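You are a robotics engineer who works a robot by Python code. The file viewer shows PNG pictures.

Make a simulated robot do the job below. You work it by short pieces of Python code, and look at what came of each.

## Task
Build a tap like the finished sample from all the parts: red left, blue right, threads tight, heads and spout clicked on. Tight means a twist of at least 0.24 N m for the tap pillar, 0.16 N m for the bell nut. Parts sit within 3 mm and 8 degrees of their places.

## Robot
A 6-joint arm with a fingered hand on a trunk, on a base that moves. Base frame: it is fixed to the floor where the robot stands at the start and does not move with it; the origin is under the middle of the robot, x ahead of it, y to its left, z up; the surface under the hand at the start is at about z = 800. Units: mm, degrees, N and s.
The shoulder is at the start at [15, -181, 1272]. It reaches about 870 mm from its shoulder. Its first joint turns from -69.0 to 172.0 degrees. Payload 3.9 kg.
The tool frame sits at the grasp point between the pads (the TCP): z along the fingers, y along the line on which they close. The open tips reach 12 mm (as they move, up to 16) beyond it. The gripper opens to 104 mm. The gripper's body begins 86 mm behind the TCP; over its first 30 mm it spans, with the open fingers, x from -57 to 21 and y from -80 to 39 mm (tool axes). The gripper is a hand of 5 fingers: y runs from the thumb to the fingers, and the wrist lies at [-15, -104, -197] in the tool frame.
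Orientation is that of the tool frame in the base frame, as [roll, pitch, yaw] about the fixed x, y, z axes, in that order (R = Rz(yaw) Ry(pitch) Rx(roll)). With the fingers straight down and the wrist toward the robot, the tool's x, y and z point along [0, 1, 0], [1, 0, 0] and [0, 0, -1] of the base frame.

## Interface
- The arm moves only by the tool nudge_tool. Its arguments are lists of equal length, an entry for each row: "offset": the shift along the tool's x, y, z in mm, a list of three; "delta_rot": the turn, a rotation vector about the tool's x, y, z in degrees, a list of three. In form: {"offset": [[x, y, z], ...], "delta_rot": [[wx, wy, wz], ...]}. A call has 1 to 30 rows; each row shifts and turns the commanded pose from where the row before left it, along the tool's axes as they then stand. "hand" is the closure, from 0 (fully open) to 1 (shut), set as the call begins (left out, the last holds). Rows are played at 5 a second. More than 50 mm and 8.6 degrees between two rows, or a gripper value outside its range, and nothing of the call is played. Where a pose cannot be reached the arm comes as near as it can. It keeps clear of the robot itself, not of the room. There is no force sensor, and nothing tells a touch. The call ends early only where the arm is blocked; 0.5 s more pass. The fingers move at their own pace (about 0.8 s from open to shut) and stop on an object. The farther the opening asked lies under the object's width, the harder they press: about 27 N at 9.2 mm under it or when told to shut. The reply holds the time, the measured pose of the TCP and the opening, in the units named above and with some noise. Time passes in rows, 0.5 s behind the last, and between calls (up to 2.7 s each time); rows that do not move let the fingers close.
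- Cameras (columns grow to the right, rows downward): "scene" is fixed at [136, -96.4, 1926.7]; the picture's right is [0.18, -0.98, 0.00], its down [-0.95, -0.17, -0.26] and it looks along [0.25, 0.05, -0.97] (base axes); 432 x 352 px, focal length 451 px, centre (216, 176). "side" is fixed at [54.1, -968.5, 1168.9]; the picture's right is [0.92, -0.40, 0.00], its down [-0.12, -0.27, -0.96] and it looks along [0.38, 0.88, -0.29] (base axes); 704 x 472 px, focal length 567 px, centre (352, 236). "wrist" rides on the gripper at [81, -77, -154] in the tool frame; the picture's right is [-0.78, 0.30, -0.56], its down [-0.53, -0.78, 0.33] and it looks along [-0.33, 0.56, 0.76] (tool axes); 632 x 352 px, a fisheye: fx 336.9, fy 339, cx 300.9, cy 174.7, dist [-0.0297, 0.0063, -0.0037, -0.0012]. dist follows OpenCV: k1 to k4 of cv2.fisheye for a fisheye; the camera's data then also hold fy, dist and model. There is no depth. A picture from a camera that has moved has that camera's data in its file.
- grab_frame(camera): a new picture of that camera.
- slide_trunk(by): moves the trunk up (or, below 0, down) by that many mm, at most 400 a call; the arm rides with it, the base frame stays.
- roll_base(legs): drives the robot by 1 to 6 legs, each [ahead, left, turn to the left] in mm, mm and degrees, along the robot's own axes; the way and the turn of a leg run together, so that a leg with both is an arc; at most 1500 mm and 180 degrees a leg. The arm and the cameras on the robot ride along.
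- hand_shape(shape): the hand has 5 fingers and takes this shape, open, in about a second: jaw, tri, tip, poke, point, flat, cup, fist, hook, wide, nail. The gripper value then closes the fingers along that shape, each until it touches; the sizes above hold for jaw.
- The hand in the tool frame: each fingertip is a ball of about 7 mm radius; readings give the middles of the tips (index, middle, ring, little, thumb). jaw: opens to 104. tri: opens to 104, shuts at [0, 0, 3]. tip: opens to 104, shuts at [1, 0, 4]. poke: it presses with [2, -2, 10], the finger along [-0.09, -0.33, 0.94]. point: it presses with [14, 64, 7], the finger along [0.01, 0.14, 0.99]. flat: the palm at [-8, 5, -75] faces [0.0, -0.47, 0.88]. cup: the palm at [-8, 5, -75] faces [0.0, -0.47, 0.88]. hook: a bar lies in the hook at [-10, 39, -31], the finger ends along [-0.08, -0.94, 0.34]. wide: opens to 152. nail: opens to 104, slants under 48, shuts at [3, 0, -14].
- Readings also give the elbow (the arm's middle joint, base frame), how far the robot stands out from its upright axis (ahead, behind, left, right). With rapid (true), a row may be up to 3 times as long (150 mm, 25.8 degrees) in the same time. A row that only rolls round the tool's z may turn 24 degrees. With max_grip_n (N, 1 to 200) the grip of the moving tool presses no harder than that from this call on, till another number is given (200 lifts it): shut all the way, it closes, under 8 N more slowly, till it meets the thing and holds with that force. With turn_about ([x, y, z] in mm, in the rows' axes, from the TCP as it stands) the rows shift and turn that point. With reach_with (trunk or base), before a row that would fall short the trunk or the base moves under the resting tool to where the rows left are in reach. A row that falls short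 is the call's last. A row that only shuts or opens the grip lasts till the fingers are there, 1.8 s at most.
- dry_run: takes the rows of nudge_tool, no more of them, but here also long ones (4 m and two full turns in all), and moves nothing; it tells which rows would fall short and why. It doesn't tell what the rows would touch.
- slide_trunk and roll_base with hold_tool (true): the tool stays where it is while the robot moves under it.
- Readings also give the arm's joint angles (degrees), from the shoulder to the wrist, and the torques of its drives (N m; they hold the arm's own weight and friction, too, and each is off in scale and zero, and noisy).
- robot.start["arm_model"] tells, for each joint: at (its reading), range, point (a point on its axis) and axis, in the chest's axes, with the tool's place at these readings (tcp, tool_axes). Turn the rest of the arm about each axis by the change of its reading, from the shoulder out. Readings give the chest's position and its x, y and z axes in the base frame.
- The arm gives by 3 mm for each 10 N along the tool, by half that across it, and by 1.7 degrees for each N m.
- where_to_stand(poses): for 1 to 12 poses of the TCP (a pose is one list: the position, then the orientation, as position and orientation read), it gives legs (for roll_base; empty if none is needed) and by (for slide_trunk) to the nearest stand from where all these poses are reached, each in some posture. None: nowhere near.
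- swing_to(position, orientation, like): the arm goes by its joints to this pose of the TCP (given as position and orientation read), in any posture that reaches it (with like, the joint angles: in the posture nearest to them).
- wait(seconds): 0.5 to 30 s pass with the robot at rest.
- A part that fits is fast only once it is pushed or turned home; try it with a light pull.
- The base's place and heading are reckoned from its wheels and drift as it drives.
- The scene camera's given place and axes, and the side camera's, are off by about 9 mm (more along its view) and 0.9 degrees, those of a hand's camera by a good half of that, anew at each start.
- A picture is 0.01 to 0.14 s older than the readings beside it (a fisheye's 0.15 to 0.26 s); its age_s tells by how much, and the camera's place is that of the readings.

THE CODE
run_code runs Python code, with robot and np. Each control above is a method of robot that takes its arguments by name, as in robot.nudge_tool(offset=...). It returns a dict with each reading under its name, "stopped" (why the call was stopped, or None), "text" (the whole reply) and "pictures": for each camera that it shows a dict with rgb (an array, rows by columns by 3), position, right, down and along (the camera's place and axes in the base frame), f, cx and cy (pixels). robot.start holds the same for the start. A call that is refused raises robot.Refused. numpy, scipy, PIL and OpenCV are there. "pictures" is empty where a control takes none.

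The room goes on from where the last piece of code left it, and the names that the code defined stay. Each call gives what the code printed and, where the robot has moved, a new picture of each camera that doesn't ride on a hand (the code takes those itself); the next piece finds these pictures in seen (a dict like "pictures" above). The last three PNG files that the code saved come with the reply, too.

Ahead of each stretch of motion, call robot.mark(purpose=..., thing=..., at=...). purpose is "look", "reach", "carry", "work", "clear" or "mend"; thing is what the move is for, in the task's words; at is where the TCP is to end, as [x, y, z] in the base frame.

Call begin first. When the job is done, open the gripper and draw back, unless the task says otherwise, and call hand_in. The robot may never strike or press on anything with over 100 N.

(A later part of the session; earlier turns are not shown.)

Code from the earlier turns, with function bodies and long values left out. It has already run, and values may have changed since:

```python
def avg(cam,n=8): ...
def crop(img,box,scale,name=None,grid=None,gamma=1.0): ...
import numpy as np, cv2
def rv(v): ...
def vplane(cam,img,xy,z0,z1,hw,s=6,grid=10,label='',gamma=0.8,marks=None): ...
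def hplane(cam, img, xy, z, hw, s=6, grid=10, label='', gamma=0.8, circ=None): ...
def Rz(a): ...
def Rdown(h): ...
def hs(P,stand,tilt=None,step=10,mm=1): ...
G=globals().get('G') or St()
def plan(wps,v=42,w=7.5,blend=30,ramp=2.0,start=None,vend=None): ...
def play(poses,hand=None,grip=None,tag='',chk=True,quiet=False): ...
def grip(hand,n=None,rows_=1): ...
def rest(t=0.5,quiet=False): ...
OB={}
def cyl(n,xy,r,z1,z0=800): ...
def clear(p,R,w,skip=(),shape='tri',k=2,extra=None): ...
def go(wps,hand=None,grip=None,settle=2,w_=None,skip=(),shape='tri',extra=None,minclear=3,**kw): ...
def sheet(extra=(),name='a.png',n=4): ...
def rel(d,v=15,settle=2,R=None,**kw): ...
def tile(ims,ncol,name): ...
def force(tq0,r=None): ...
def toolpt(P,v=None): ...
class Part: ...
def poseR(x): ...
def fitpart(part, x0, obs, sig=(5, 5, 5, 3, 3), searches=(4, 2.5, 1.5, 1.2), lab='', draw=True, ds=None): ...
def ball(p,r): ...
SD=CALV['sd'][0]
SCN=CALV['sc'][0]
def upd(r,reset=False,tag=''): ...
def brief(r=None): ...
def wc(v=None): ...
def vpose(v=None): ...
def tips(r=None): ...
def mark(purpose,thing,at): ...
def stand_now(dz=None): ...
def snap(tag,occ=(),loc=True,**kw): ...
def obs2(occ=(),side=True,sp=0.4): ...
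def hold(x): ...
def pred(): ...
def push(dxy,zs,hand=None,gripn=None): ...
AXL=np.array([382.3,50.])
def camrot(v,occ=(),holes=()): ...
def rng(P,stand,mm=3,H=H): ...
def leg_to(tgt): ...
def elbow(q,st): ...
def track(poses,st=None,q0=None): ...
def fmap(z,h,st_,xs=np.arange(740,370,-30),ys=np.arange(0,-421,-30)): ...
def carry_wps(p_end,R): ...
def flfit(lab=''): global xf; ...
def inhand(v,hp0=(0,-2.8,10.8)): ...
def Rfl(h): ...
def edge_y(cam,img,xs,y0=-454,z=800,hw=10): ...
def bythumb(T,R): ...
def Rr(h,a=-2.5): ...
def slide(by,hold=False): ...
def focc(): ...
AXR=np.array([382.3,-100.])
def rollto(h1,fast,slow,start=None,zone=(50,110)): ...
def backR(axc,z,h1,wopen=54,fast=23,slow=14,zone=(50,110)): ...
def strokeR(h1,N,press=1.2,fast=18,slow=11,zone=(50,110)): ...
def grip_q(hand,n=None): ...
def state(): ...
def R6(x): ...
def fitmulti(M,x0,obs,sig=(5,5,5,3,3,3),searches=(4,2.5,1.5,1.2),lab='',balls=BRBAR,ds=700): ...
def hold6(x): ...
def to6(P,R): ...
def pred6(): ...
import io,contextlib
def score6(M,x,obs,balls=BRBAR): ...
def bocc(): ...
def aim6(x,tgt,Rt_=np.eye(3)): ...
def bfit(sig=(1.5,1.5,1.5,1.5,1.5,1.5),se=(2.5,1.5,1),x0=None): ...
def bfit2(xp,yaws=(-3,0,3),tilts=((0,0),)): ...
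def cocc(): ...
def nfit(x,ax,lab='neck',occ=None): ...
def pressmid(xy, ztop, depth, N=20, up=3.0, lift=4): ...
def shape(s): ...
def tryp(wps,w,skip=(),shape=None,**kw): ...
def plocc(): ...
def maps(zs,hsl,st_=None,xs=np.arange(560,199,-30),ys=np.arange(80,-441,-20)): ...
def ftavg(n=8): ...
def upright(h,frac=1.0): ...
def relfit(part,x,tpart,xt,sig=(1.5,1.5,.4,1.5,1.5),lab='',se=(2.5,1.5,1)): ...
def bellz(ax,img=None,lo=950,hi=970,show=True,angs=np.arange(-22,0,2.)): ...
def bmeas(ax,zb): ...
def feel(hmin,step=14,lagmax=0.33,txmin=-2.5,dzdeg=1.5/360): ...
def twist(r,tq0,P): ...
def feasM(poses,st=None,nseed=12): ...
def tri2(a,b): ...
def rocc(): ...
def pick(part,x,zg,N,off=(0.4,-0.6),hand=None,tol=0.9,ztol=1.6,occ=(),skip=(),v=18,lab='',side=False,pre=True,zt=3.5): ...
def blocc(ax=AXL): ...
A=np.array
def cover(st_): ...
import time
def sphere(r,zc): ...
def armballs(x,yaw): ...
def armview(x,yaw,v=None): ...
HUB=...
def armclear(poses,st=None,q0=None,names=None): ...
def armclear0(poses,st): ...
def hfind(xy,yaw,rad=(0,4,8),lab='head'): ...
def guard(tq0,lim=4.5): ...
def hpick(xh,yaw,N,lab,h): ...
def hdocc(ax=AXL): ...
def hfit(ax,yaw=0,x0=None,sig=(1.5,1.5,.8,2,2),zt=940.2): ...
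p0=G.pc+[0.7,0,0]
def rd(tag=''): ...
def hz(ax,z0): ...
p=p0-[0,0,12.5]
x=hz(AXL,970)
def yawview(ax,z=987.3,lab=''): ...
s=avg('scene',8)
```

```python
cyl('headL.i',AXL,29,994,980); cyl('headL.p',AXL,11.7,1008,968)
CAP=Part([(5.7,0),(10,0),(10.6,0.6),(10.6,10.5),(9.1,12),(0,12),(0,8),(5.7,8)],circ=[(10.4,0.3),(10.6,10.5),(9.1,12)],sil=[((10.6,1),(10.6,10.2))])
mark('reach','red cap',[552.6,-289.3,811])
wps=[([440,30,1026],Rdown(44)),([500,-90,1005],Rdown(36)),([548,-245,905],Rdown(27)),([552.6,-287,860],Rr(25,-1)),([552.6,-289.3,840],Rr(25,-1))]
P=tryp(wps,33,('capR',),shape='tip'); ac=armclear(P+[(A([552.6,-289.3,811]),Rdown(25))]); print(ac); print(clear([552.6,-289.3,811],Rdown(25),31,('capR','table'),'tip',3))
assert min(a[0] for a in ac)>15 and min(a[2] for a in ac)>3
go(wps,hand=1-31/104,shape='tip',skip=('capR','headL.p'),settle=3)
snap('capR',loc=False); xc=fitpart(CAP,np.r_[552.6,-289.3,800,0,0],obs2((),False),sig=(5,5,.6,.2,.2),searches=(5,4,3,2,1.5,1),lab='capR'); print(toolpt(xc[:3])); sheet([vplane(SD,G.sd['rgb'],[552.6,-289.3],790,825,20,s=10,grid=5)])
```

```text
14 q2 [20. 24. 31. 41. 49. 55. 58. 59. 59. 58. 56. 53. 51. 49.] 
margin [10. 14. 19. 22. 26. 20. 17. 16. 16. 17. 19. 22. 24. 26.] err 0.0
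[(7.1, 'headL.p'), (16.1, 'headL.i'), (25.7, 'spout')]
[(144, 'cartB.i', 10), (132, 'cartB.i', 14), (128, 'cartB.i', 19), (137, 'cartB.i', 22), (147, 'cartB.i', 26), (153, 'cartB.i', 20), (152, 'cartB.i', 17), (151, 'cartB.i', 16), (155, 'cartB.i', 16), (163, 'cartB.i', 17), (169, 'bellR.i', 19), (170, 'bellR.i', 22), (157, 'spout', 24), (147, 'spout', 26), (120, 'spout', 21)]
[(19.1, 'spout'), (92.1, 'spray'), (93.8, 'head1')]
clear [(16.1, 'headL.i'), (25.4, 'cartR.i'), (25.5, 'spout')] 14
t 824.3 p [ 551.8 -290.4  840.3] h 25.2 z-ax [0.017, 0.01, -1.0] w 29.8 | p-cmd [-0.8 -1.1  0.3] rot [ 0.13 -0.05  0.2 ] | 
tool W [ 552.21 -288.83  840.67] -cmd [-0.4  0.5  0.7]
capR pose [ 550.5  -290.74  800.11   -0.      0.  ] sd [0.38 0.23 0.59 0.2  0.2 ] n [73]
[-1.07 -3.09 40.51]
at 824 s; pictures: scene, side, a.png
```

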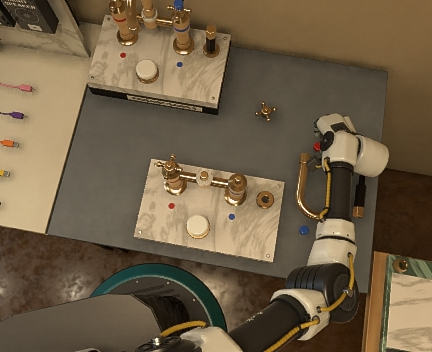

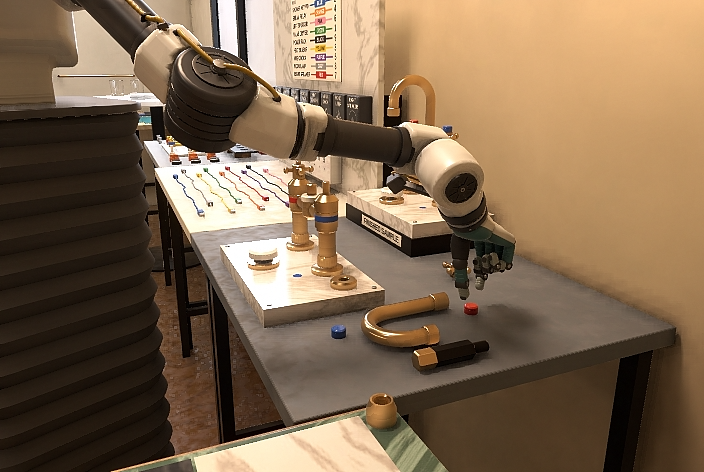

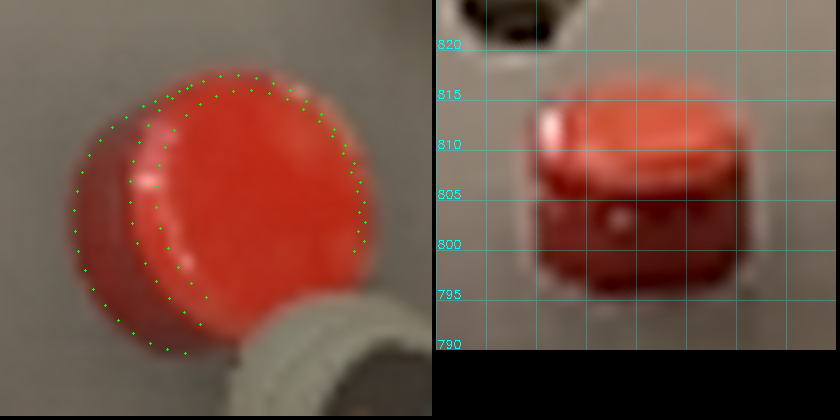

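```python
CAP=Part([(5.7,0),(10.5,0),(11.1,0.6),(11.1,10.5),(9.6,12),(0,12),(0,8),(5.7,8)],circ=[(10.9,0.3),(11.1,10.5),(9.6,12)],sil=[((11.1,1),(11.1,10.2))])
def cpick(xc,lab,N=7):
    tq0=np.array(G.r['joint torques']); tg=np.array([0.3,-0.5,3.5])
    xc=fitpart(CAP,xc,obs2((),False),sig=(3,3,.6,.2,.2),searches=(2,1.5,1),draw=False)
    w=G.Rc@(toolpt(xc[:3]+[0,0,10])-tg)
    go([(G.pc+w*[1,1,0.4],G.Rc),(G.pc+w,G.Rc)],hand=1-30/104,skip=(lab,'table'),v=16,blend=6,settle=2,shape='tip',minclear=0)
    for k in range(3):
        guard(tq0)
        snap(lab,loc=False); xc=fitpart(CAP,np.r_[xc[:2],800,0,0],obs2((),False),sig=(3,3,.4,.2,.2),searches=(3,2,1.5,1),lab=lab,draw=k==0); d=toolpt(xc[:3]+[0,0,7.4])-tg; print('off',d.round(1),'tips z',tips()[[0,4],2].round(1),'F',force(tq0).round(1))
        if (abs(d[0])<0.9 and abs(d[1])<2 and -1.0<d[2]<0.8) or k==2: break
        rel(G.Rc@(d*.85),settle=2)
    grip(1.0,N); print(G.r['fingertips'][::4])
    snap(lab,loc=False); xc=fitpart(CAP,xc,obs2((),False),sig=(2,2,.6,2,2),searches=(3,2,1.5,1),lab=lab); hold(xc); print(((tips()[[0,4]]-xc[:3])@poseR(xc)).round(1)); return xc
xc=cpick(xc,'capR'); sheet()
```

```text
pose [ 550.45 -291.12  800.07    0.     -0.  ] sd [0.38 0.22 0.58 0.2  0.2 ] n [76]
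clear [(20.9, 'spout'), (89.7, 'spray'), (97.0, 'head1')] 4
t 825.6 p [ 552.  -291.8  810.8] h 25.2 z-ax [0.017, 0.01, -1.0] w 29.7 | p-cmd [ 0.6 -0.  -2.1] rot [ 0.13 -0.05  0.2 ] | 
tool W [ 552.86 -291.64  812.07] -cmd [ 1.5  0.1 -0.8]
capR pose [ 552.   -290.75  799.98    0.      0.  ] sd [0.3  0.17 0.38 0.2  0.2 ] n [102]
off [0.9 0.  1.2] tips z [808.9 808.9] F [ 0.  -0.3  0.5]
t 826.3 p [ 552.2 -291.4  810.7] h 25.2 z-ax [0.017, 0.01, -1.0] w 29.7 | p-cmd [ 1.1 -0.3 -1.2] rot [ 0.13 -0.05  0.2 ] | 
tool W [ 553.05 -291.22  811.99] -cmd [ 2.  -0.2  0.1]
capR pose [ 552.56 -290.75  799.97    0.01    0.02] sd [0.29 0.16 0.38 0.2  0.2 ] n [101]
off [0.3 0.2 1.1] tips z [808.9 808.8] F [ 0.1 -0.7  1.1]
t 827.2 p [ 552.4 -292.   811.8] h 25.2 z-ax [0.015, 0.009, -1.0] w 26.9 | p-cmd [ 1.3 -1.3  0.8] rot [0.09 0.04 0.2 ] | 
tool W [ 553.2  -292.    812.34] -cmd [ 2.1 -1.3  1.4]
capR pose [ 552.38 -291.25  799.99    0.      0.01] sd [0.3  0.17 0.38 0.2  0.2 ] n [96]
off [ 0.7 -0.   1.4] tips z [809.2 807.9] F [-1.2 -0.3  4.8]
t 828.4 p [ 552.7 -291.8  811.8] h 25.3 z-ax [0.01, 0.007, -1.0] w 16.0 | p-cmd [ 1.6 -1.1  0.8] rot [-0.04  0.31  0.3 ] | 
[[0.3, 12.5, 4.1], [1.4, -17.7, 3.1]]
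tool W [ 552.25 -292.05  811.64] -cmd [ 1.1 -1.3  0.7]
capR pose [ 552.73 -292.56  799.98   -0.33   -0.15] sd [0.6  0.31 0.58 1.55 1.62] n [64]
in hand [-0.69  0.04 11.65] [ 0.01  0.01 -1.  ]
[[ 10.8   6.1   7.7]
 [-17.   -5.8   8.3]]
at 828 s; pictures: scene, side, a.png
```

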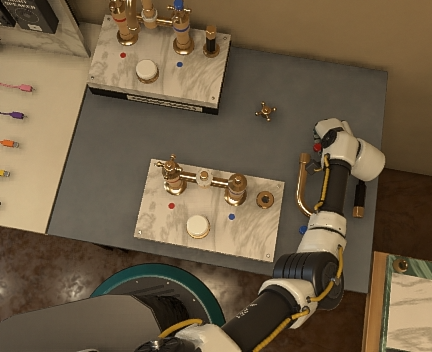

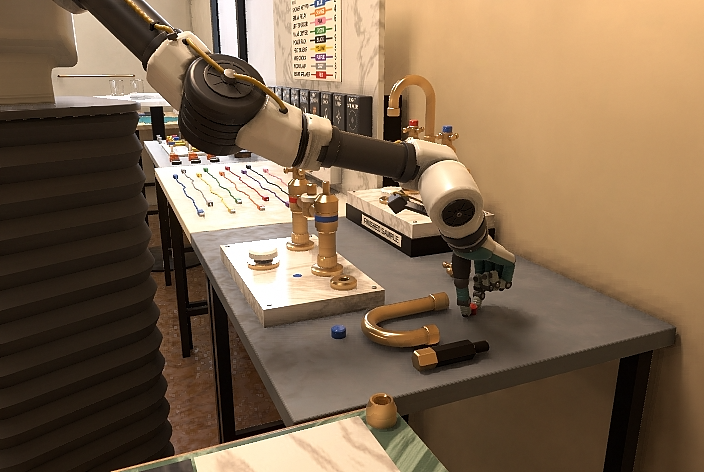

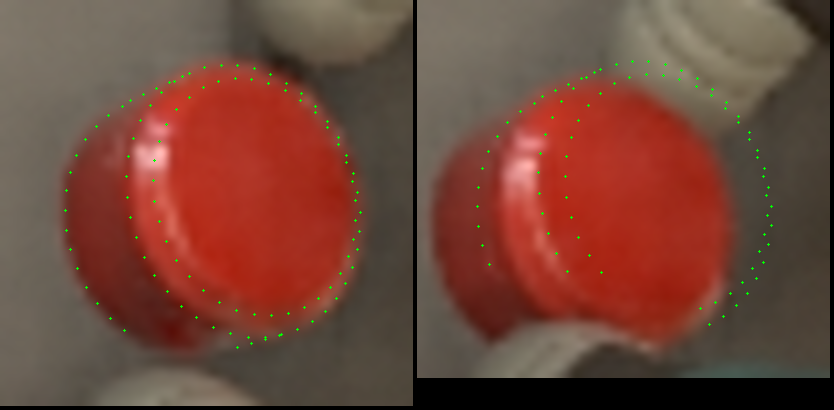

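```python
def msfit(part,x0,occ=(),side=False,rad=(2,4),sig=(2,2,.5,1.5,1.5),lab=''):
    best=None; ob=obs2(occ,side)
    for dx,dy in [(0,0)]+[(r_*np.cos(a),r_*np.sin(a)) for r_ in rad for a in np.arange(0,6.28,1.047)]:
        with contextlib.redirect_stdout(io.StringIO()):
            x=fitpart(part,np.array(x0)+[dx,dy,0,0,0],ob,sig=sig,searches=(2,1.5,1),draw=False)
        sc=score6([(part,np.zeros(3))],np.r_[x,0],ob,balls=None)
        if best is None or sc>best[0]: best=(sc,x)
    print('score',round(best[0],2)); return fitpart(part,best[1],ob,sig=sig,searches=(1.5,1),lab=lab)
xc=msfit(CAP,np.r_[xc[:2],800,0,0],lab='capR'); hold(xc); print(((tips()[[0,4]]-xc[:3])@poseR(xc)).round(1)); sheet([vplane(SD,G.sd['rgb'],xc[:2],790,835,30,s=8,grid=5)])
```

```text
score 0.6
capR pose [ 548.48 -291.48  799.93    0.37    1.38] sd [0.41 0.26 0.48 1.25 1.09] n [75]
in hand [ 2.09 -3.36 11.66] [-0.01  0.03 -1.  ]
[[ 14.8   5.1   8.1]
 [-13.   -6.7   8.1]]
at 828 s; pictures: a.png
```

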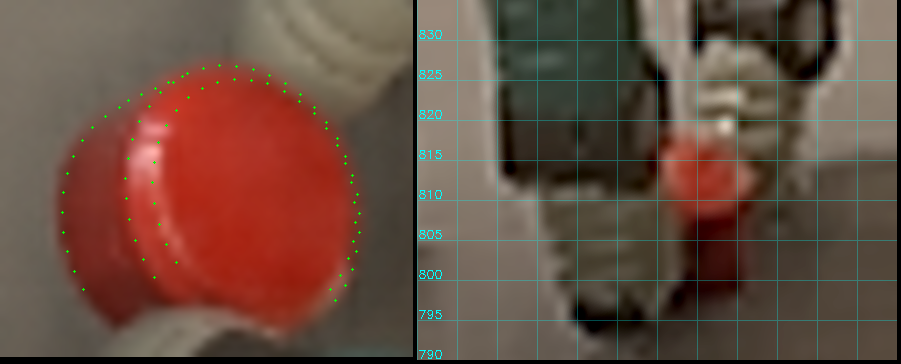

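```python
OB.pop('capR')
mark('carry','red cap',[382.3,50,1007])
play([(G.pc+[0,0,z],G.Rc) for z in (3,9,18,26,30,30,30)],chk=False)
snap('capR',loc=False); xc=msfit(CAP,pred(),rad=(2,),sig=(2,2,.8,2,2),lab='capR'); hold(xc); print(G.r['fingertips'][::4]); sheet()
```

```text
t 829.9 p [ 550.2 -289.3  841.5] h 25.2 z-ax [0.015, 0.009, -1.0] w 12.7 | p-cmd [-0.9  1.4  0.5] rot [0.09 0.04 0.2 ] | 
tool W [ 550.8  -290.28  839.87] -cmd [-0.3  0.4 -1.1]
score 0.59
capR pose [ 547.32 -288.7   828.01    1.      1.34] sd [0.56 0.3  0.72 1.49 1.29] n [76]
in hand [ 2.91 -2.68 11.82] [-0.03  0.03 -1.  ]
[[0.7, 13.3, 3.3], [0.0, -17.7, 4.4]]
at 830 s; pictures: scene, side, a.png
```

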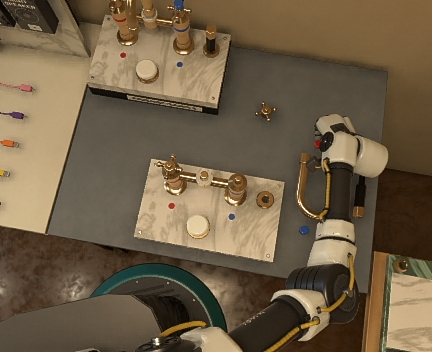

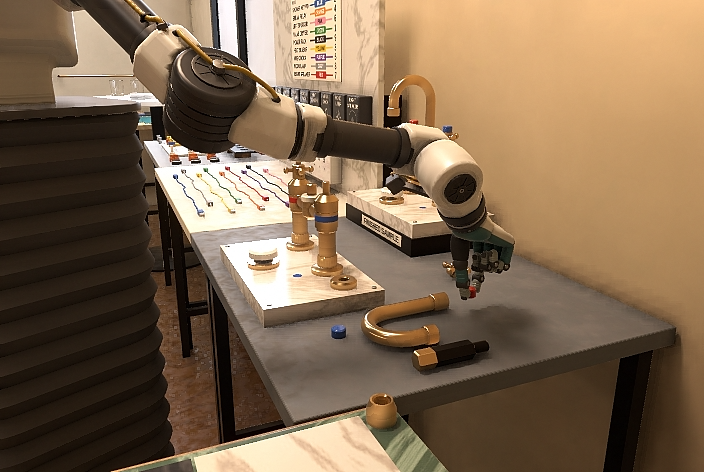

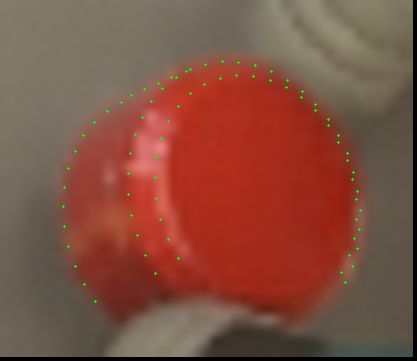

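```python
Rf=upright(42,0.6); pf=np.r_[383,50.2,1010.5]-Rf@G.hp
wps=[([540,-240,920],Rdown(27)),([495,-90,1015],Rdown(34)),([440,25,1030],Rdown(40)),(pf,Rf)]
P=plan(wps); ac=armclear(P); assert min(a[0] for a in ac)>15 and min(a[2] for a in ac)>3,ac
go(wps,shape='tip',settle=3,v=40,minclear=2)
def cpocc(ax=AXL): return [ball(pred()[:3]+[0,0,6],16),ball([ax[0],ax[1],987],32),ball([ax[0],ax[1],955],27)]
def capfit(ax,yaw):
    x=pred(); xt=np.r_[ax,969.8,0,0]; ab=armballs(xt,yaw)
    with contextlib.redirect_stdout(io.StringIO()):
        xb_=fitpart(CAP,x,obs2((),True),sig=(2,2,1.2,2,2),searches=(2.5,1.5,1),draw=False)
        xw=fitpart(CAP,np.r_[x[:2],xb_[2],x[3:]],obs2((),False),sig=(1.5,1.5,.3,1.5,1.5),searches=(2.5,1.5,1))
        oc=[(CAP,xw),ab]
        tw=fitpart(HUB,xt,obs2(oc,False),sig=(2,2,.1,.3,.3),searches=(3,2,1.5,1))
        xs=fitpart(CAP,xw,obs2((),True)[1:],sig=(1.5,1.5,1.5,.7,.7),searches=(2,1.5,1))
        ts=fitpart(HUB,xt,obs2(oc,True)[1:],sig=(1.5,1.5,.3,.3,.3),searches=(2,1.5,1))
    d=tw[:2]-xw[:2]; u=(xt[:3]-SD.pos)[:2]; u/=np.linalg.norm(u); rt=np.array([u[1],-u[0]])
    print('both',xb_.round(2),'\nwrist: part',xw.round(2),'tgt',tw.round(2),'d',d.round(2),' | across: wrist %.2f side %.2f'%(d@rt,(ts[:2]-xs[:2])@rt),'side z %.2f'%xs[2],G.r['fingertips'][::4])
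    return xw,tw
snap('capR',cpocc()); xw,tw=capfit([383,50.2],-6); sheet([vplane(SD,G.sd['rgb'],AXL,975,1040,30,s=6)],n=5)
```

```text
clear [(2.6, 'headL.p'), (16.6, 'headL.i'), (22.2, 'cartR.i')] 14
t 834.3 p [ 384.6   50.6 1021.7] h 41.7 z-ax [0.026, 0.002, -1.0] w 13.1 | p-cmd [-2.1  0.8 -0.7] rot [ 0.09 -0.11 -0.29] | 
locate d [ 1.28  0.28  0.54  0.01 -0.04  0.01] n 135 e 0.19 sd [0.55 0.56 0.54]
tool W [ 385.62   51.61 1021.26] -cmd [-1.   1.8 -1.1]
both [ 381.44   52.76 1009.31   -0.44    0.99] 
wrist: part [ 381.48   52.71 1009.31   -0.14    0.88] tgt [384.03  50.63 969.8    0.02   0.02] d [ 2.55 -2.08]  | across: wrist 3.06 side 2.56 side z 1009.09 [[0.7, 13.3, 3.3], [0.0, -17.7, 4.4]]
at 834 s; pictures: scene, side, a.png
```

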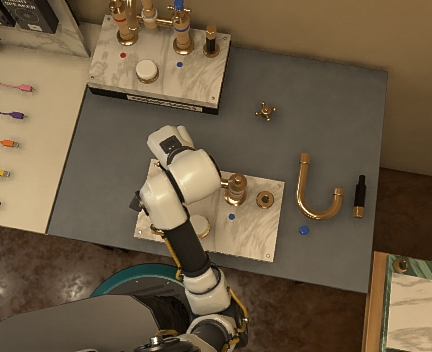

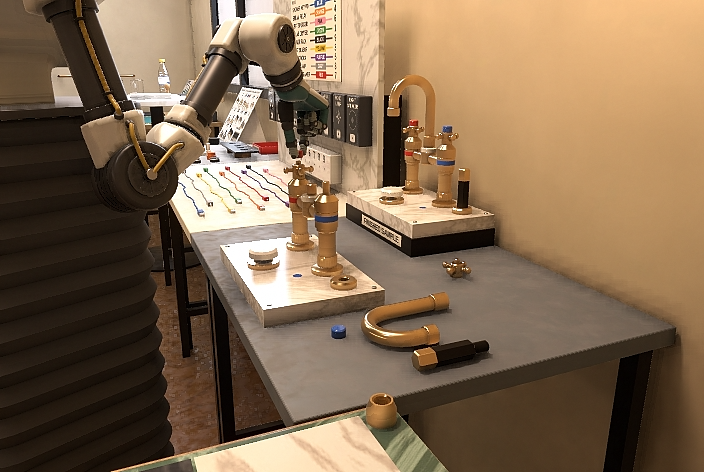

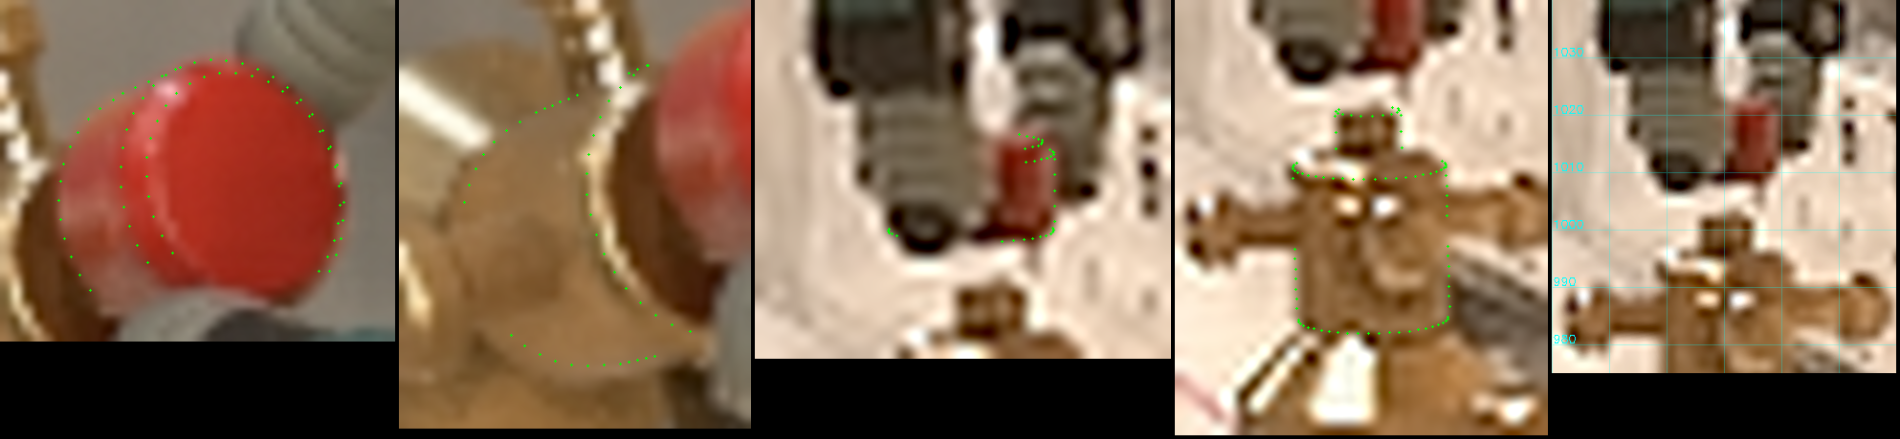

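```python
hold(xw); rel(np.array([1.7,-1.9,-3.8]),v=10,settle=3)
snap('capR',cpocc()); xw,tw=capfit([383.3,50.0],-6); sheet([vplane(SD,G.sd['rgb'],AXL,975,1040,30,s=6)],n=5)
```

```text
in hand [ 3.76 -2.6  11.85] [-0.02  0.03 -1.  ]
t 835.3 p [ 387.2   51.  1017.6] h 41.7 z-ax [0.025, 0.001, -1.0] w 13.1 | p-cmd [-1.2  3.1 -1. ] rot [ 0.02 -0.04 -0.3 ] | 
locate d [ 0.23  0.3   1.27  0.01 -0.01  0.  ] n 136 e 0.11 sd [0.54 0.55 0.53]
tool W [ 387.88   50.13 1016.61] -cmd [-0.5  2.2 -2. ]
both [ 383.35   51.35 1005.07   -0.65    0.99] 
wrist: part [ 383.34   51.34 1005.08   -0.35    0.95] tgt [382.91  49.55 969.8   -0.04   0.04] d [-0.43 -1.79]  | across: wrist 0.14 side 0.14 side z 1005.15 [[0.7, 13.3, 3.3], [0.0, -17.7, 4.4]]
at 835 s; pictures: scene, side, a.png
```

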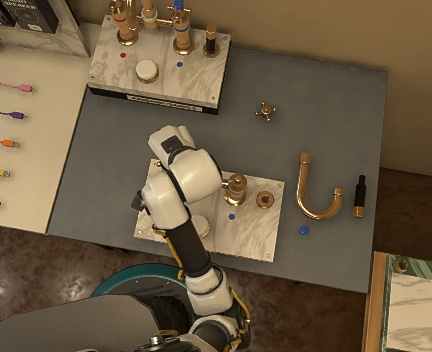

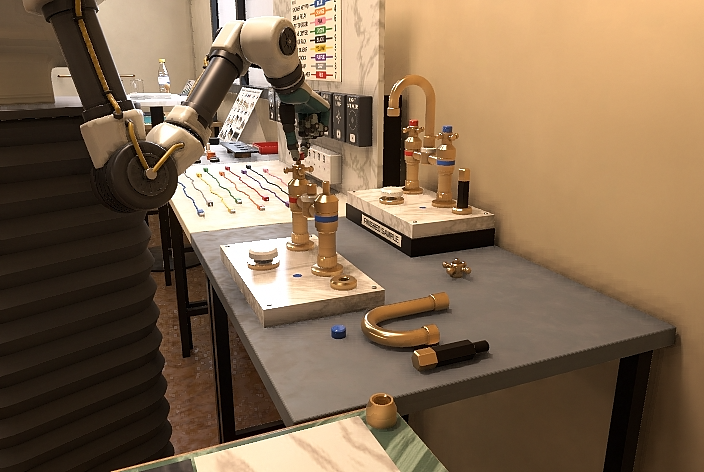

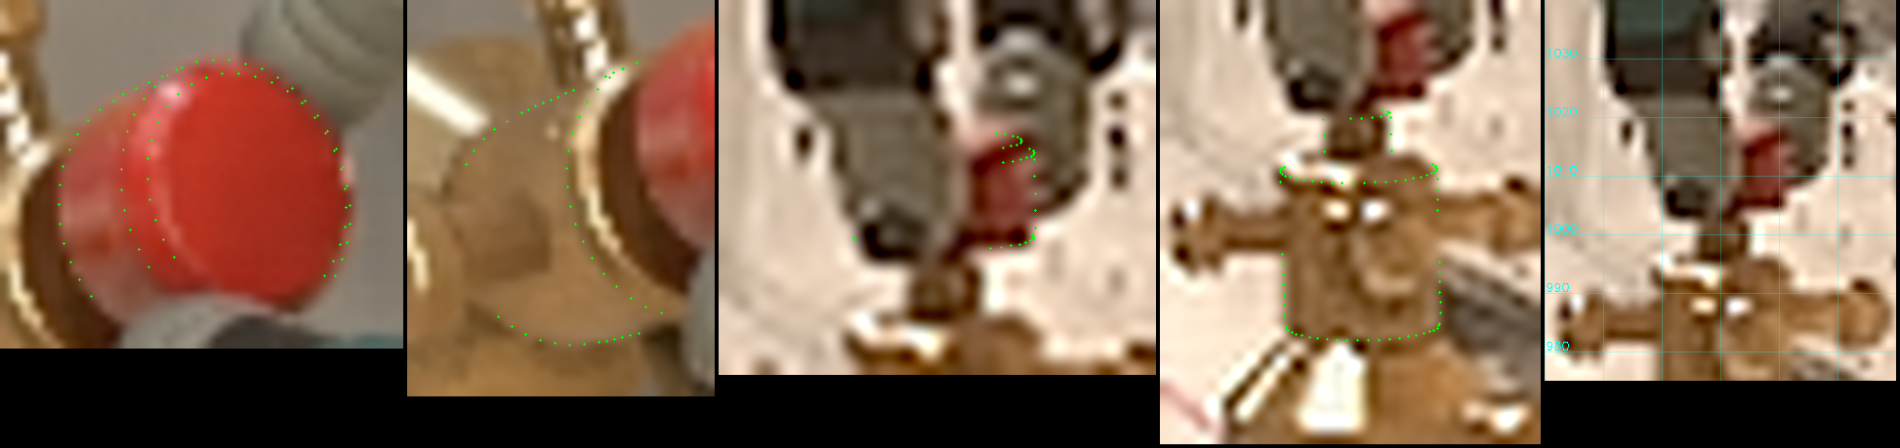

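```python
hold(xw); push([-0.3,-1.3],[0,1,2.5,4,6,6,6])
snap('capR',cpocc()); x=fitpart(CAP,pred(),obs2((),True),sig=(2,2,2,3,3),searches=(2.5,1.5,1),lab='capR'); print(toolpt(x[:3]).round(1),G.r['fingertips'][::4]); sheet([vplane(SD,G.sd['rgb'],AXL,975,1040,30,s=6)])
```

```text
in hand [ 4.08 -2.81 11.42] [-0.02  0.04 -1.  ]
t 836.8 p [ 387.3   47.2 1011.1] h 41.7 z-ax [0.026, 0.002, -1.0] w 13.1 | p-cmd [-0.8  0.6 -1.5] rot [ 0.09 -0.11 -0.29] | 
force [-0.9 -0.3  2.4] give [ 0.4 -2.5 -0.5]
locate d [ 0.54  1.16  0.42  0.04 -0.01  0.01] n 135 e 0.11 sd [0.54 0.54 0.52]
tool W [ 388.91   47.95 1011.48] -cmd [ 0.9  1.3 -1.1]
capR pose [ 384.4    49.79 1000.45    0.39    2.22] sd [0.53 0.31 0.59 1.91 1.54] n [72, 35]
[ 4.5 -2.4 10.9] [[0.9, 13.0, 3.6], [0.0, -17.7, 4.4]]
at 837 s; pictures: scene, side, a.png
```

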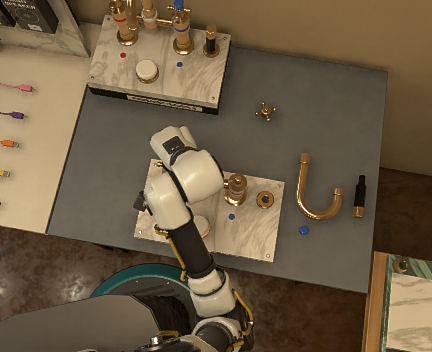

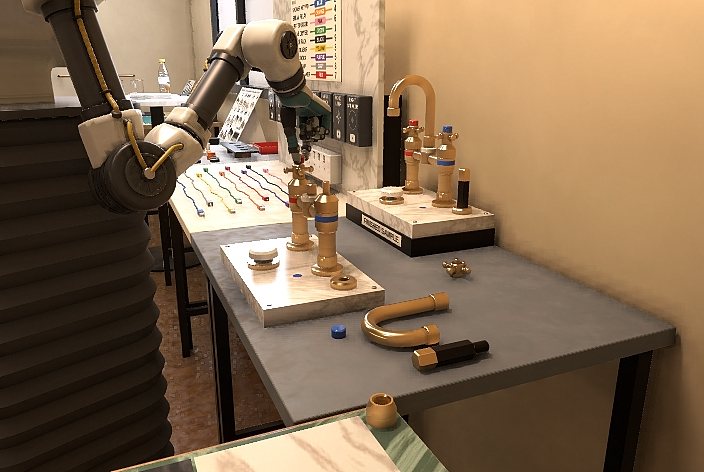

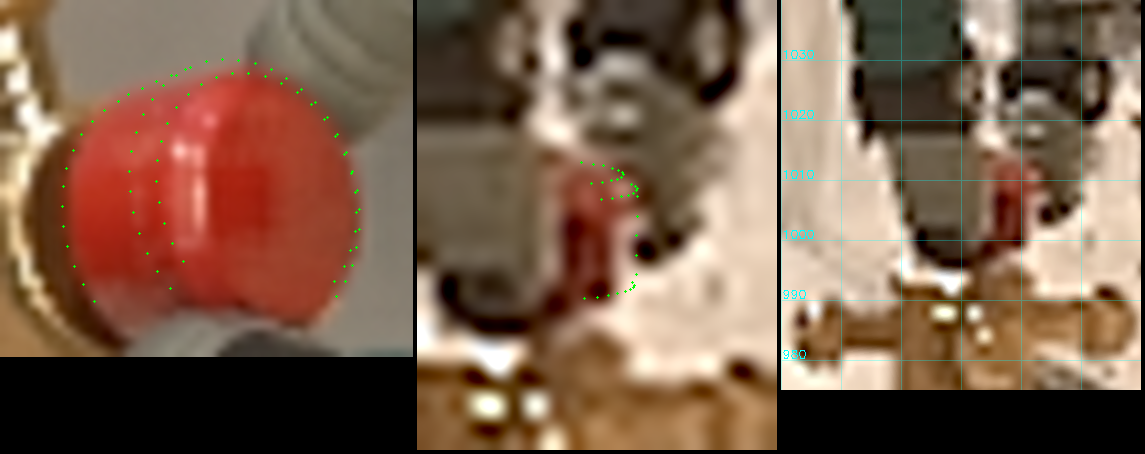

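```python
def fit_tilts(part,x0,piv=7.5,angs=(-30,-20,-10,0,10,20),occ=(),side=True,sig=(2,2,2,6,6)):
    p,R=vpose(); ob=obs2(occ,side); res=[]
    for a in angs:
        Rm=rv(R[:,1]*a); n=Rm@[0,0,1.]; c=np.array(x0[:3])+[0,0,piv]-n*piv
        x1=np.r_[c,np.degrees(-np.arcsin(n[1])),np.degrees(np.arcsin(n[0]))]
        with contextlib.redirect_stdout(io.StringIO()):
            x=fitpart(part,x1,ob,sig=sig,searches=(2.5,1.5,1),draw=False)
        res.append((score6([(part,np.zeros(3))],np.r_[x,0],ob,balls=None),x))
    print([(round(s_,2),x[3:].round(0).tolist()) for s_,x in res]); x=max(res,key=lambda e:e[0])[1]
    return fitpart(part,x,ob,sig=sig,searches=(1.5,1),lab='tilt')
x=fit_tilts(CAP,x); hold(x); print('top centre',(x[:3]+poseR(x)[:,2]*12).round(1))
tw=fitpart(HUB,np.r_[383.4,50,969.8,0,0],obs2([(CAP,x),armballs(np.r_[383.4,50,969.8,0,0],-6)],True),sig=(1.5,1.5,.2,.3,.3),searches=(2,1.5,1),lab='hub'); sheet()
```

```text
[(np.float64(0.5), [-21.0, -19.0]), (np.float64(0.47), [-14.0, -9.0]), (np.float64(0.54), [-4.0, -2.0]), (np.float64(0.56), [3.0, 4.0]), (np.float64(0.61), [9.0, 4.0]), (np.float64(0.64), [13.0, 10.0])]
tilt pose [ 383.22   50.28 1001.75   12.84    9.53] sd [0.47 0.31 0.53 1.89 1.43] n [75, 36]
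in hand [ 5.68 -2.88  9.59] [-0.29 -0.01 -0.96]
top centre [ 385.2   47.6 1013.3]
hub pose [383.02  49.77 969.79  -0.02   0.06] sd [0.28 0.21 0.18 0.29 0.29] n [46, 71]
at 837 s; pictures: a.png
```

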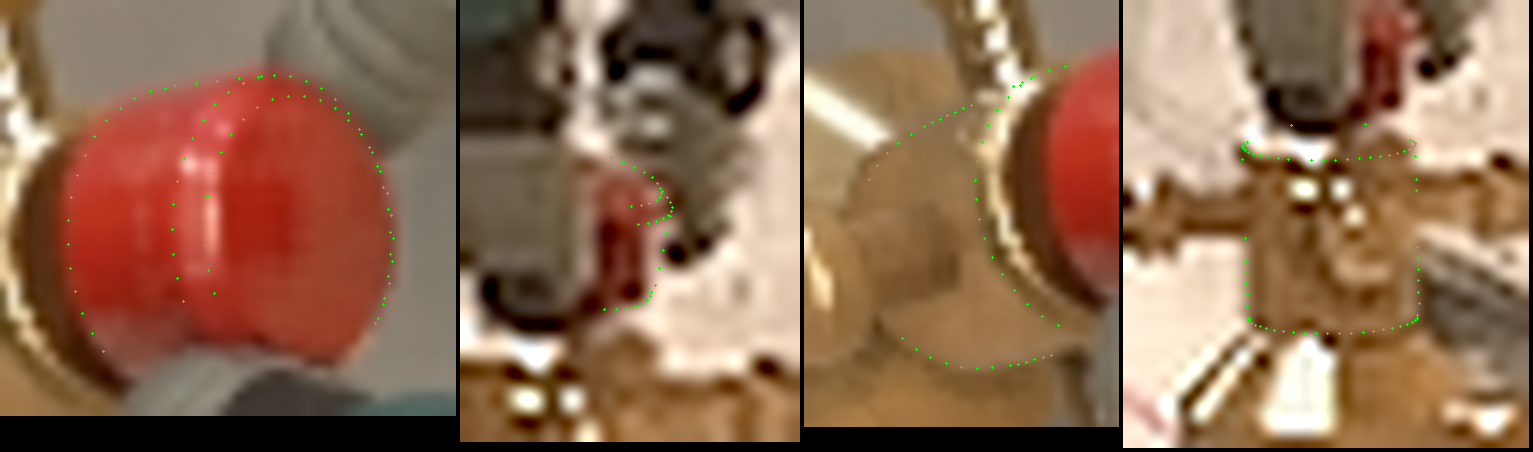

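```python
p=G.pc+G.Rc@[2.0,0,0.4]; G.tq0=np.array(G.r['joint torques'])
play([((G.pc+p)/2,G.Rc),(p,G.Rc),(p,G.Rc),(p,G.Rc)],chk=False); print(force(G.tq0).round(1))
snap('capR',cpocc()); x=fit_tilts(CAP,np.r_[383.2,50.2,1001,0,0],piv=0,angs=(-10,0,8,16,24)); hold(x); print(G.r['fingertips'][::4]); sheet([vplane(SD,G.sd['rgb'],AXL,975,1040,30,s=6)])
```

```text
t 837.9 p [ 386.5   48.6 1008.8] h 41.7 z-ax [0.025, 0.001, -1.0] w 13.1 | p-cmd [-0.2  0.5 -3.4] rot [ 0.02 -0.04 -0.3 ] | 
[ 0.6  0.4 -1.8]
locate d [ 0.55 -0.1   0.46 -0.01 -0.02 -0.03] n 134 e 0.10 sd [0.53 0.54 0.5 ]
tool W [ 387.19   48.51 1009.86] -cmd [ 0.5  0.4 -2.3]
[(np.float64(0.52), [-6.0, -4.0]), (np.float64(0.58), [-0.0, 2.0]), (np.float64(0.64), [6.0, 5.0]), (np.float64(0.51), [12.0, 11.0]), (np.float64(0.46), [16.0, 16.0])]
tilt pose [381.59  50.32 999.79   6.63   5.03] sd [0.51 0.31 0.56 1.92 1.47] n [75, 34]
in hand [ 5.21 -3.17  9.94] [-0.16  0.01 -0.99]
[[0.9, 13.0, 3.6], [0.0, -17.7, 4.4]]
at 838 s; pictures: scene, side, a.png
```

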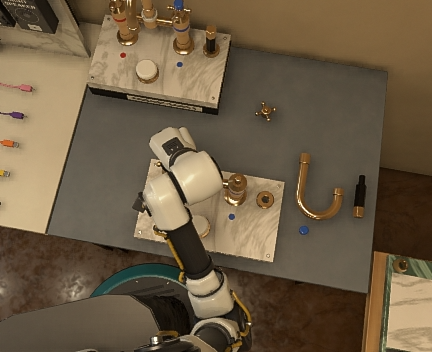

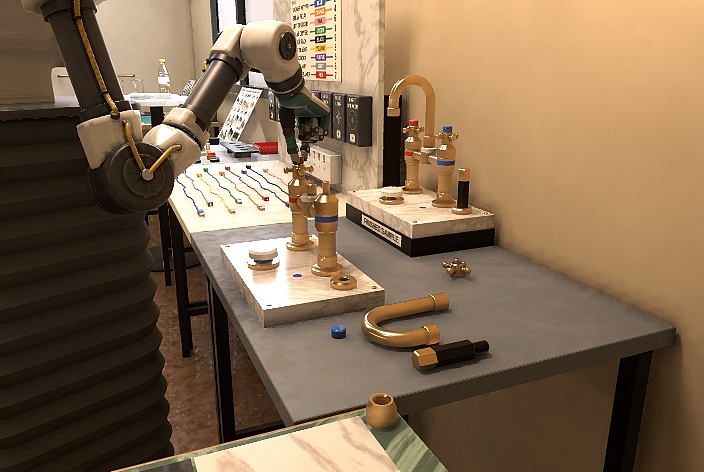

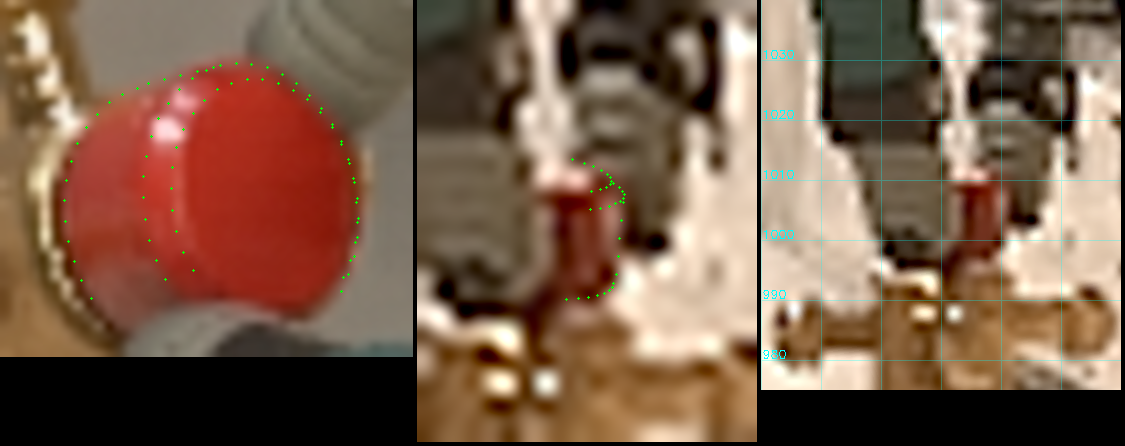

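```python
push((G.Rc@[0.3,0,0])[:2],[1.2,2.5,3.5,3.5])
p=G.pc.copy()
play([(p,G.Rc),(p,G.Rc),(p+[0,0,4],G.Rc),(p+[0,0,11],G.Rc),(p+[0,0,16],G.Rc),(p+[0,0,16],G.Rc),(p+[0,0,16],G.Rc)],hand=1-30/104,chk=False)
G.hp=G.Rc.T@(np.r_[AXL,996]-G.p)
snap('capR',cpocc()); x=fit_tilts(CAP,np.r_[383,50,996,0,0],piv=0,angs=(-8,0,8),sig=(2,2,2,4,4)); sheet([vplane(SD,G.sd['rgb'],AXL,960,1030,35,s=7,grid=5),vplane(SD,G.sd['rgb'],[742.3,250],1000,1070,35,s=7,grid=5)],n=4)
```

```text
t 838.8 p [ 385.6   49.1 1007.8] h 41.7 z-ax [0.026, 0.002, -1.0] w 13.1 | p-cmd [-0.9  0.7 -0.9] rot [ 0.09 -0.11 -0.29] | 
force [-0.5 -1.   0.7] give [-0.7  0.3  2.5]
t 841.0 p [ 386.9   49.2 1023.1] h 41.7 z-ax [0.026, 0.002, -1.0] w 30.2 | p-cmd [ 0.4  0.9 -1.6] rot [ 0.09 -0.11 -0.29] | 
locate d [ 0.71  0.72  0.41  0.02 -0.03  0.03] n 135 e 0.10 sd [0.55 0.56 0.56]
tool W [ 388.17   49.26 1022.81] -cmd [ 1.7  0.9 -1.9]
[(np.float64(0.59), [-5.0, 1.0]), (np.float64(0.61), [-1.0, 2.0]), (np.float64(0.61), [4.0, 4.0])]
tilt pose [382.67  50.26 995.48   2.56   4.22] sd [0.38 0.3  0.45 1.68 1.28] n [86, 76]
at 841 s; pictures: scene, side, a.png
```

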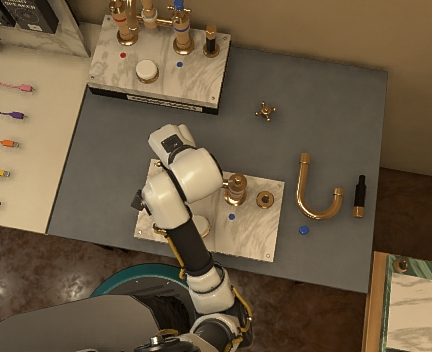

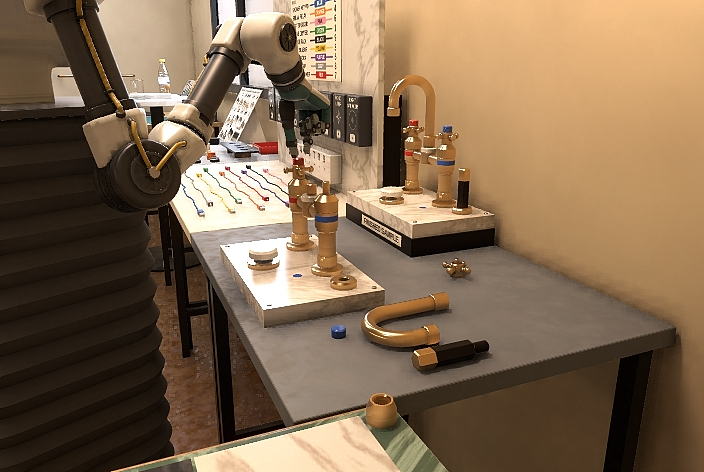

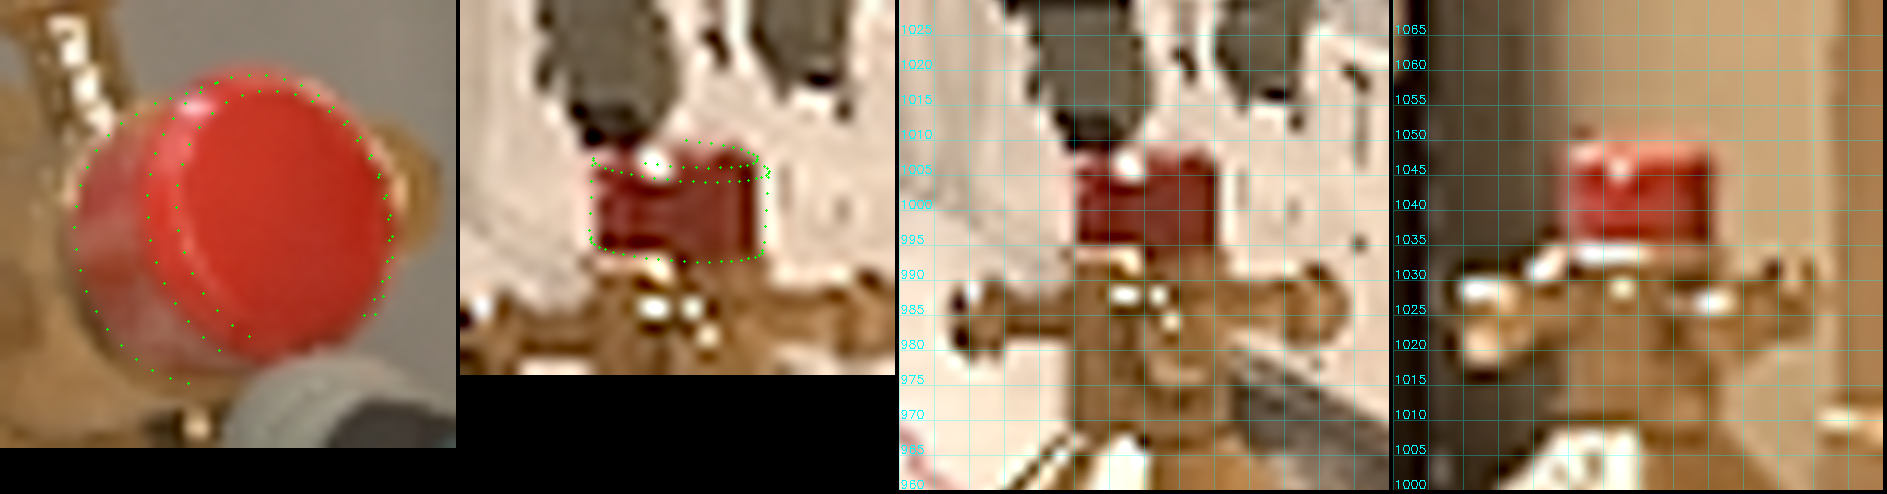

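```python
ps=[(A([620.4,-141,z]),Rdown(66)) for z in (821.5,862)]+[(A([382.3,-100,z]),Rdown(h)) for h in (45,-45,135) for z in (988,1024)]
res=[]; t0=time.time()
for bx in (-60,-40,-20,0):
  for by in (-40,0,40,80,120):
    for bh in (15,20,25,30,35,40):
      for dz in (72,20):
        m,q=feasM(ps,(bx,by,bh,dz),nseed=3); pk=m[:2].min(); pl=m[2:].reshape(3,2).min(1); res.append((round(min(pk,pl.max())),bx,by,bh,dz,round(pk),pl.round(0).tolist()))
res.sort(reverse=True)
for r_ in res[:12]: print(r_)
print(time.time()-t0)
```

```text
(16, -60, -40, 35, 72, 19, [-30.0, -3.0, 16.0])
(15, -40, -40, 35, 72, 30, [-30.0, -7.0, 15.0])
(14, -20, 0, 30, 72, 31, [-30.0, -10.0, 14.0])
(14, -40, 0, 30, 72, 21, [-30.0, -5.0, 14.0])
(13, 0, 40, 25, 72, 31, [-30.0, -11.0, 13.0])
(12, 0, -40, 30, 20, 38, [-30.0, -30.0, 12.0])
(12, -60, 0, 30, 20, 27, [-30.0, -30.0, 12.0])
(11, -20, 40, 25, 72, 21, [-30.0, -6.0, 11.0])
(10, 0, 80, 20, 20, 35, [-30.0, -30.0, 10.0])
(10, -20, 40, 25, 20, 37, [-30.0, -30.0, 10.0])
(10, -20, -40, 35, 72, 36, [-30.0, -12.0, 10.0])
(10, -20, -40, 30, 20, 39, [-30.0, -30.0, 10.0])
36.200538873672485
at 841 s; pictures: none, as the robot has not moved
```

```python
ST=(-28,0,30,71)
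def tryst(wps,start,st_,w,skip=(),shape='tip',extra=None,**kw):
    P=plan(wps,start=start,**kw); m,q=feasM([start],st_); t=track(P,st_,q[0]); ac=armclear(P,st_,q[0])
    print(len(P),'margin',t[:,7].round(0),'err',t[:,6].max().round(1)); print('  arm',min(ac),'hand',min(clear(p,R,w,skip,shape,1,extra)[0] for p,R in P)); return P
# where the hand lands after the drive
sn=stand_now(); p0=A([440,20,1030.]); pl=np.r_[A(ST[:2])+Rz(ST[2]-sn[2])[:2,:2]@(p0[:2]-A(sn[:2])),1030]; print(pl)
tryst([([560,-95,980],Rdown(58)),([615,-135,900],Rdown(68)),([620.4,-141,821.5],Rdown(69))],(pl,Rdown(47)),ST,34,('head1','table'))
tryst([([615,-140,870],Rdown(70)),([540,-125,990],Rdown(95)),([450,-105,1024],Rdown(122)),([382.3,-100,1020],Rdown(135)),([382.3,-100,991],Rdown(135))],(A([620.4,-141,821.5]),Rdown(69)),ST,20,('head1','table','cartB.i','bellR.i'))
print(hs([329.7,-282,811],ST),hs([329.7,-282,860],ST),hs([382.3,-100,1020],ST))
maps((860,1020),(-60,120,140),ST,xs=np.arange(500,259,-30),ys=np.arange(-40,-361,-20))
```

```text
[ 482.28  -25.67 1030.  ]
10 margin [18. 22. 29. 31. 32. 34. 37. 37. 28. 25.] err 0.0
  arm (89, 'cartB.i', 25) hand (53.5, 'sampletap')
13 margin [29. 37. 36. 32. 28. 25. 23. 22. 19. 18. 17. 17. 17.] err 0.0
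  arm (93, 'cartB.i', 29) hand (27.6, 'brB.n')
[(-180, -180), (-100, 20), (110, 170)] [(-180, -170), (-90, -20), (150, 170)] [(120, 140)]
z 860 h-60              h120              h140             
  500 ++############### ################# +++++++++++++++++
  470 o++############## ################# ++++++++#########
  440 ooo++############ ################# +++++############
  410 ooooo+########### #############++++ ++++#############
  380 oooooo+########## ##########++ooooo +++###########+++
  350 ooooooo++######## #########+ooo.... ++#########++oooo
  320 ...oooooo+######+ ########oo....... ++########+ooo...
  290 .....ooooo+#####. #######+o........ ++#######+o......
  260 .......oooo+###+. #######o......... ++######+o.......
z 1020 h-60              h120              h140             
  500 +o..........#.... +++#######+oooooo ............ooo..
  470 oo............... +######+ooo...... ......+++##+ooooo
  440 oo............... #####+oo......... ....++##+oo......
  410 ooo.............. ####+o........... ..++##+oo........
  380 .ooo............. ###o............. .+###+o..........
  350 ...oo............ ##+.............. .###+o...........
  320 ....oo........... ++............... +##+o............
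  290 ......o.......... ................. +++o.............
  260 ................. ................. .................
at 841 s; pictures: none, as the robot has not moved
```

```python
mark('clear','red cap',[440,20,1030])
go([([400,44,1030],Rdown(44)),([440,20,1030],Rdown(47))],shape='tip',skip=('headL.p',),settle=0,blend=10)
mark('reach','head',[620.4,-141,822])
r=robot.roll_base(legs=[leg_to(ST[:3])]); upd(r,True); brief(); print(r['stopped'])
rest(0.5,True)
snap('newT',newT=True); print(stand_now())
c=wc(); tile([hplane(c,G.v['rgb'],[620.4,-141],822,40,6,grid=10,label='head1'),hplane(c,G.v['rgb'],[610.3,-2.5],870,25,6,grid=5,label='sample screw'),hplane(c,G.v['rgb'],[423.7,111.8],830,25,6,grid=5,label='FL screw')],3,'a.png'); crop(G.v['rgb'],(0,0,632,352),2,'b.png')
```

```text
clear [(19.5, 'headL.i'), (27.7, 'cartR.i'), (45.5, 'bellL.i')] 4
t 842.2 p [ 439.3   19.6 1030.2] h 47.1 z-ax [-0.005, -0.0, -1.0] w 30.2 | p-cmd [-0.7 -0.4  0.2] rot [-0.01  0.28  0.1 ] | 
t 844.1 p [ 481.9  -26.3 1028.6] h 54.2 z-ax [-0.002, -0.003, -1.0] w 30.2 | p-cmd [0. 0. 0.] rot [0. 0. 0.] | 
None
locate d [ 0.68  3.1  -0.02  0.01 -0.    0.25] n 121 e 0.19 sd [0.95 0.9  0.73]
T 1.55 [ 3.5  1.8 -0.6]
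tool W [ 482.55  -20.65 1028.35] -cmd [ 0.1  2.1 -0.2]
(np.float64(-26.730445534703186), np.float64(0.2483340403336567), np.float64(30.04807601660262), 71.03092783505164)
at 845 s; pictures: scene, side, a.png, b.png
```

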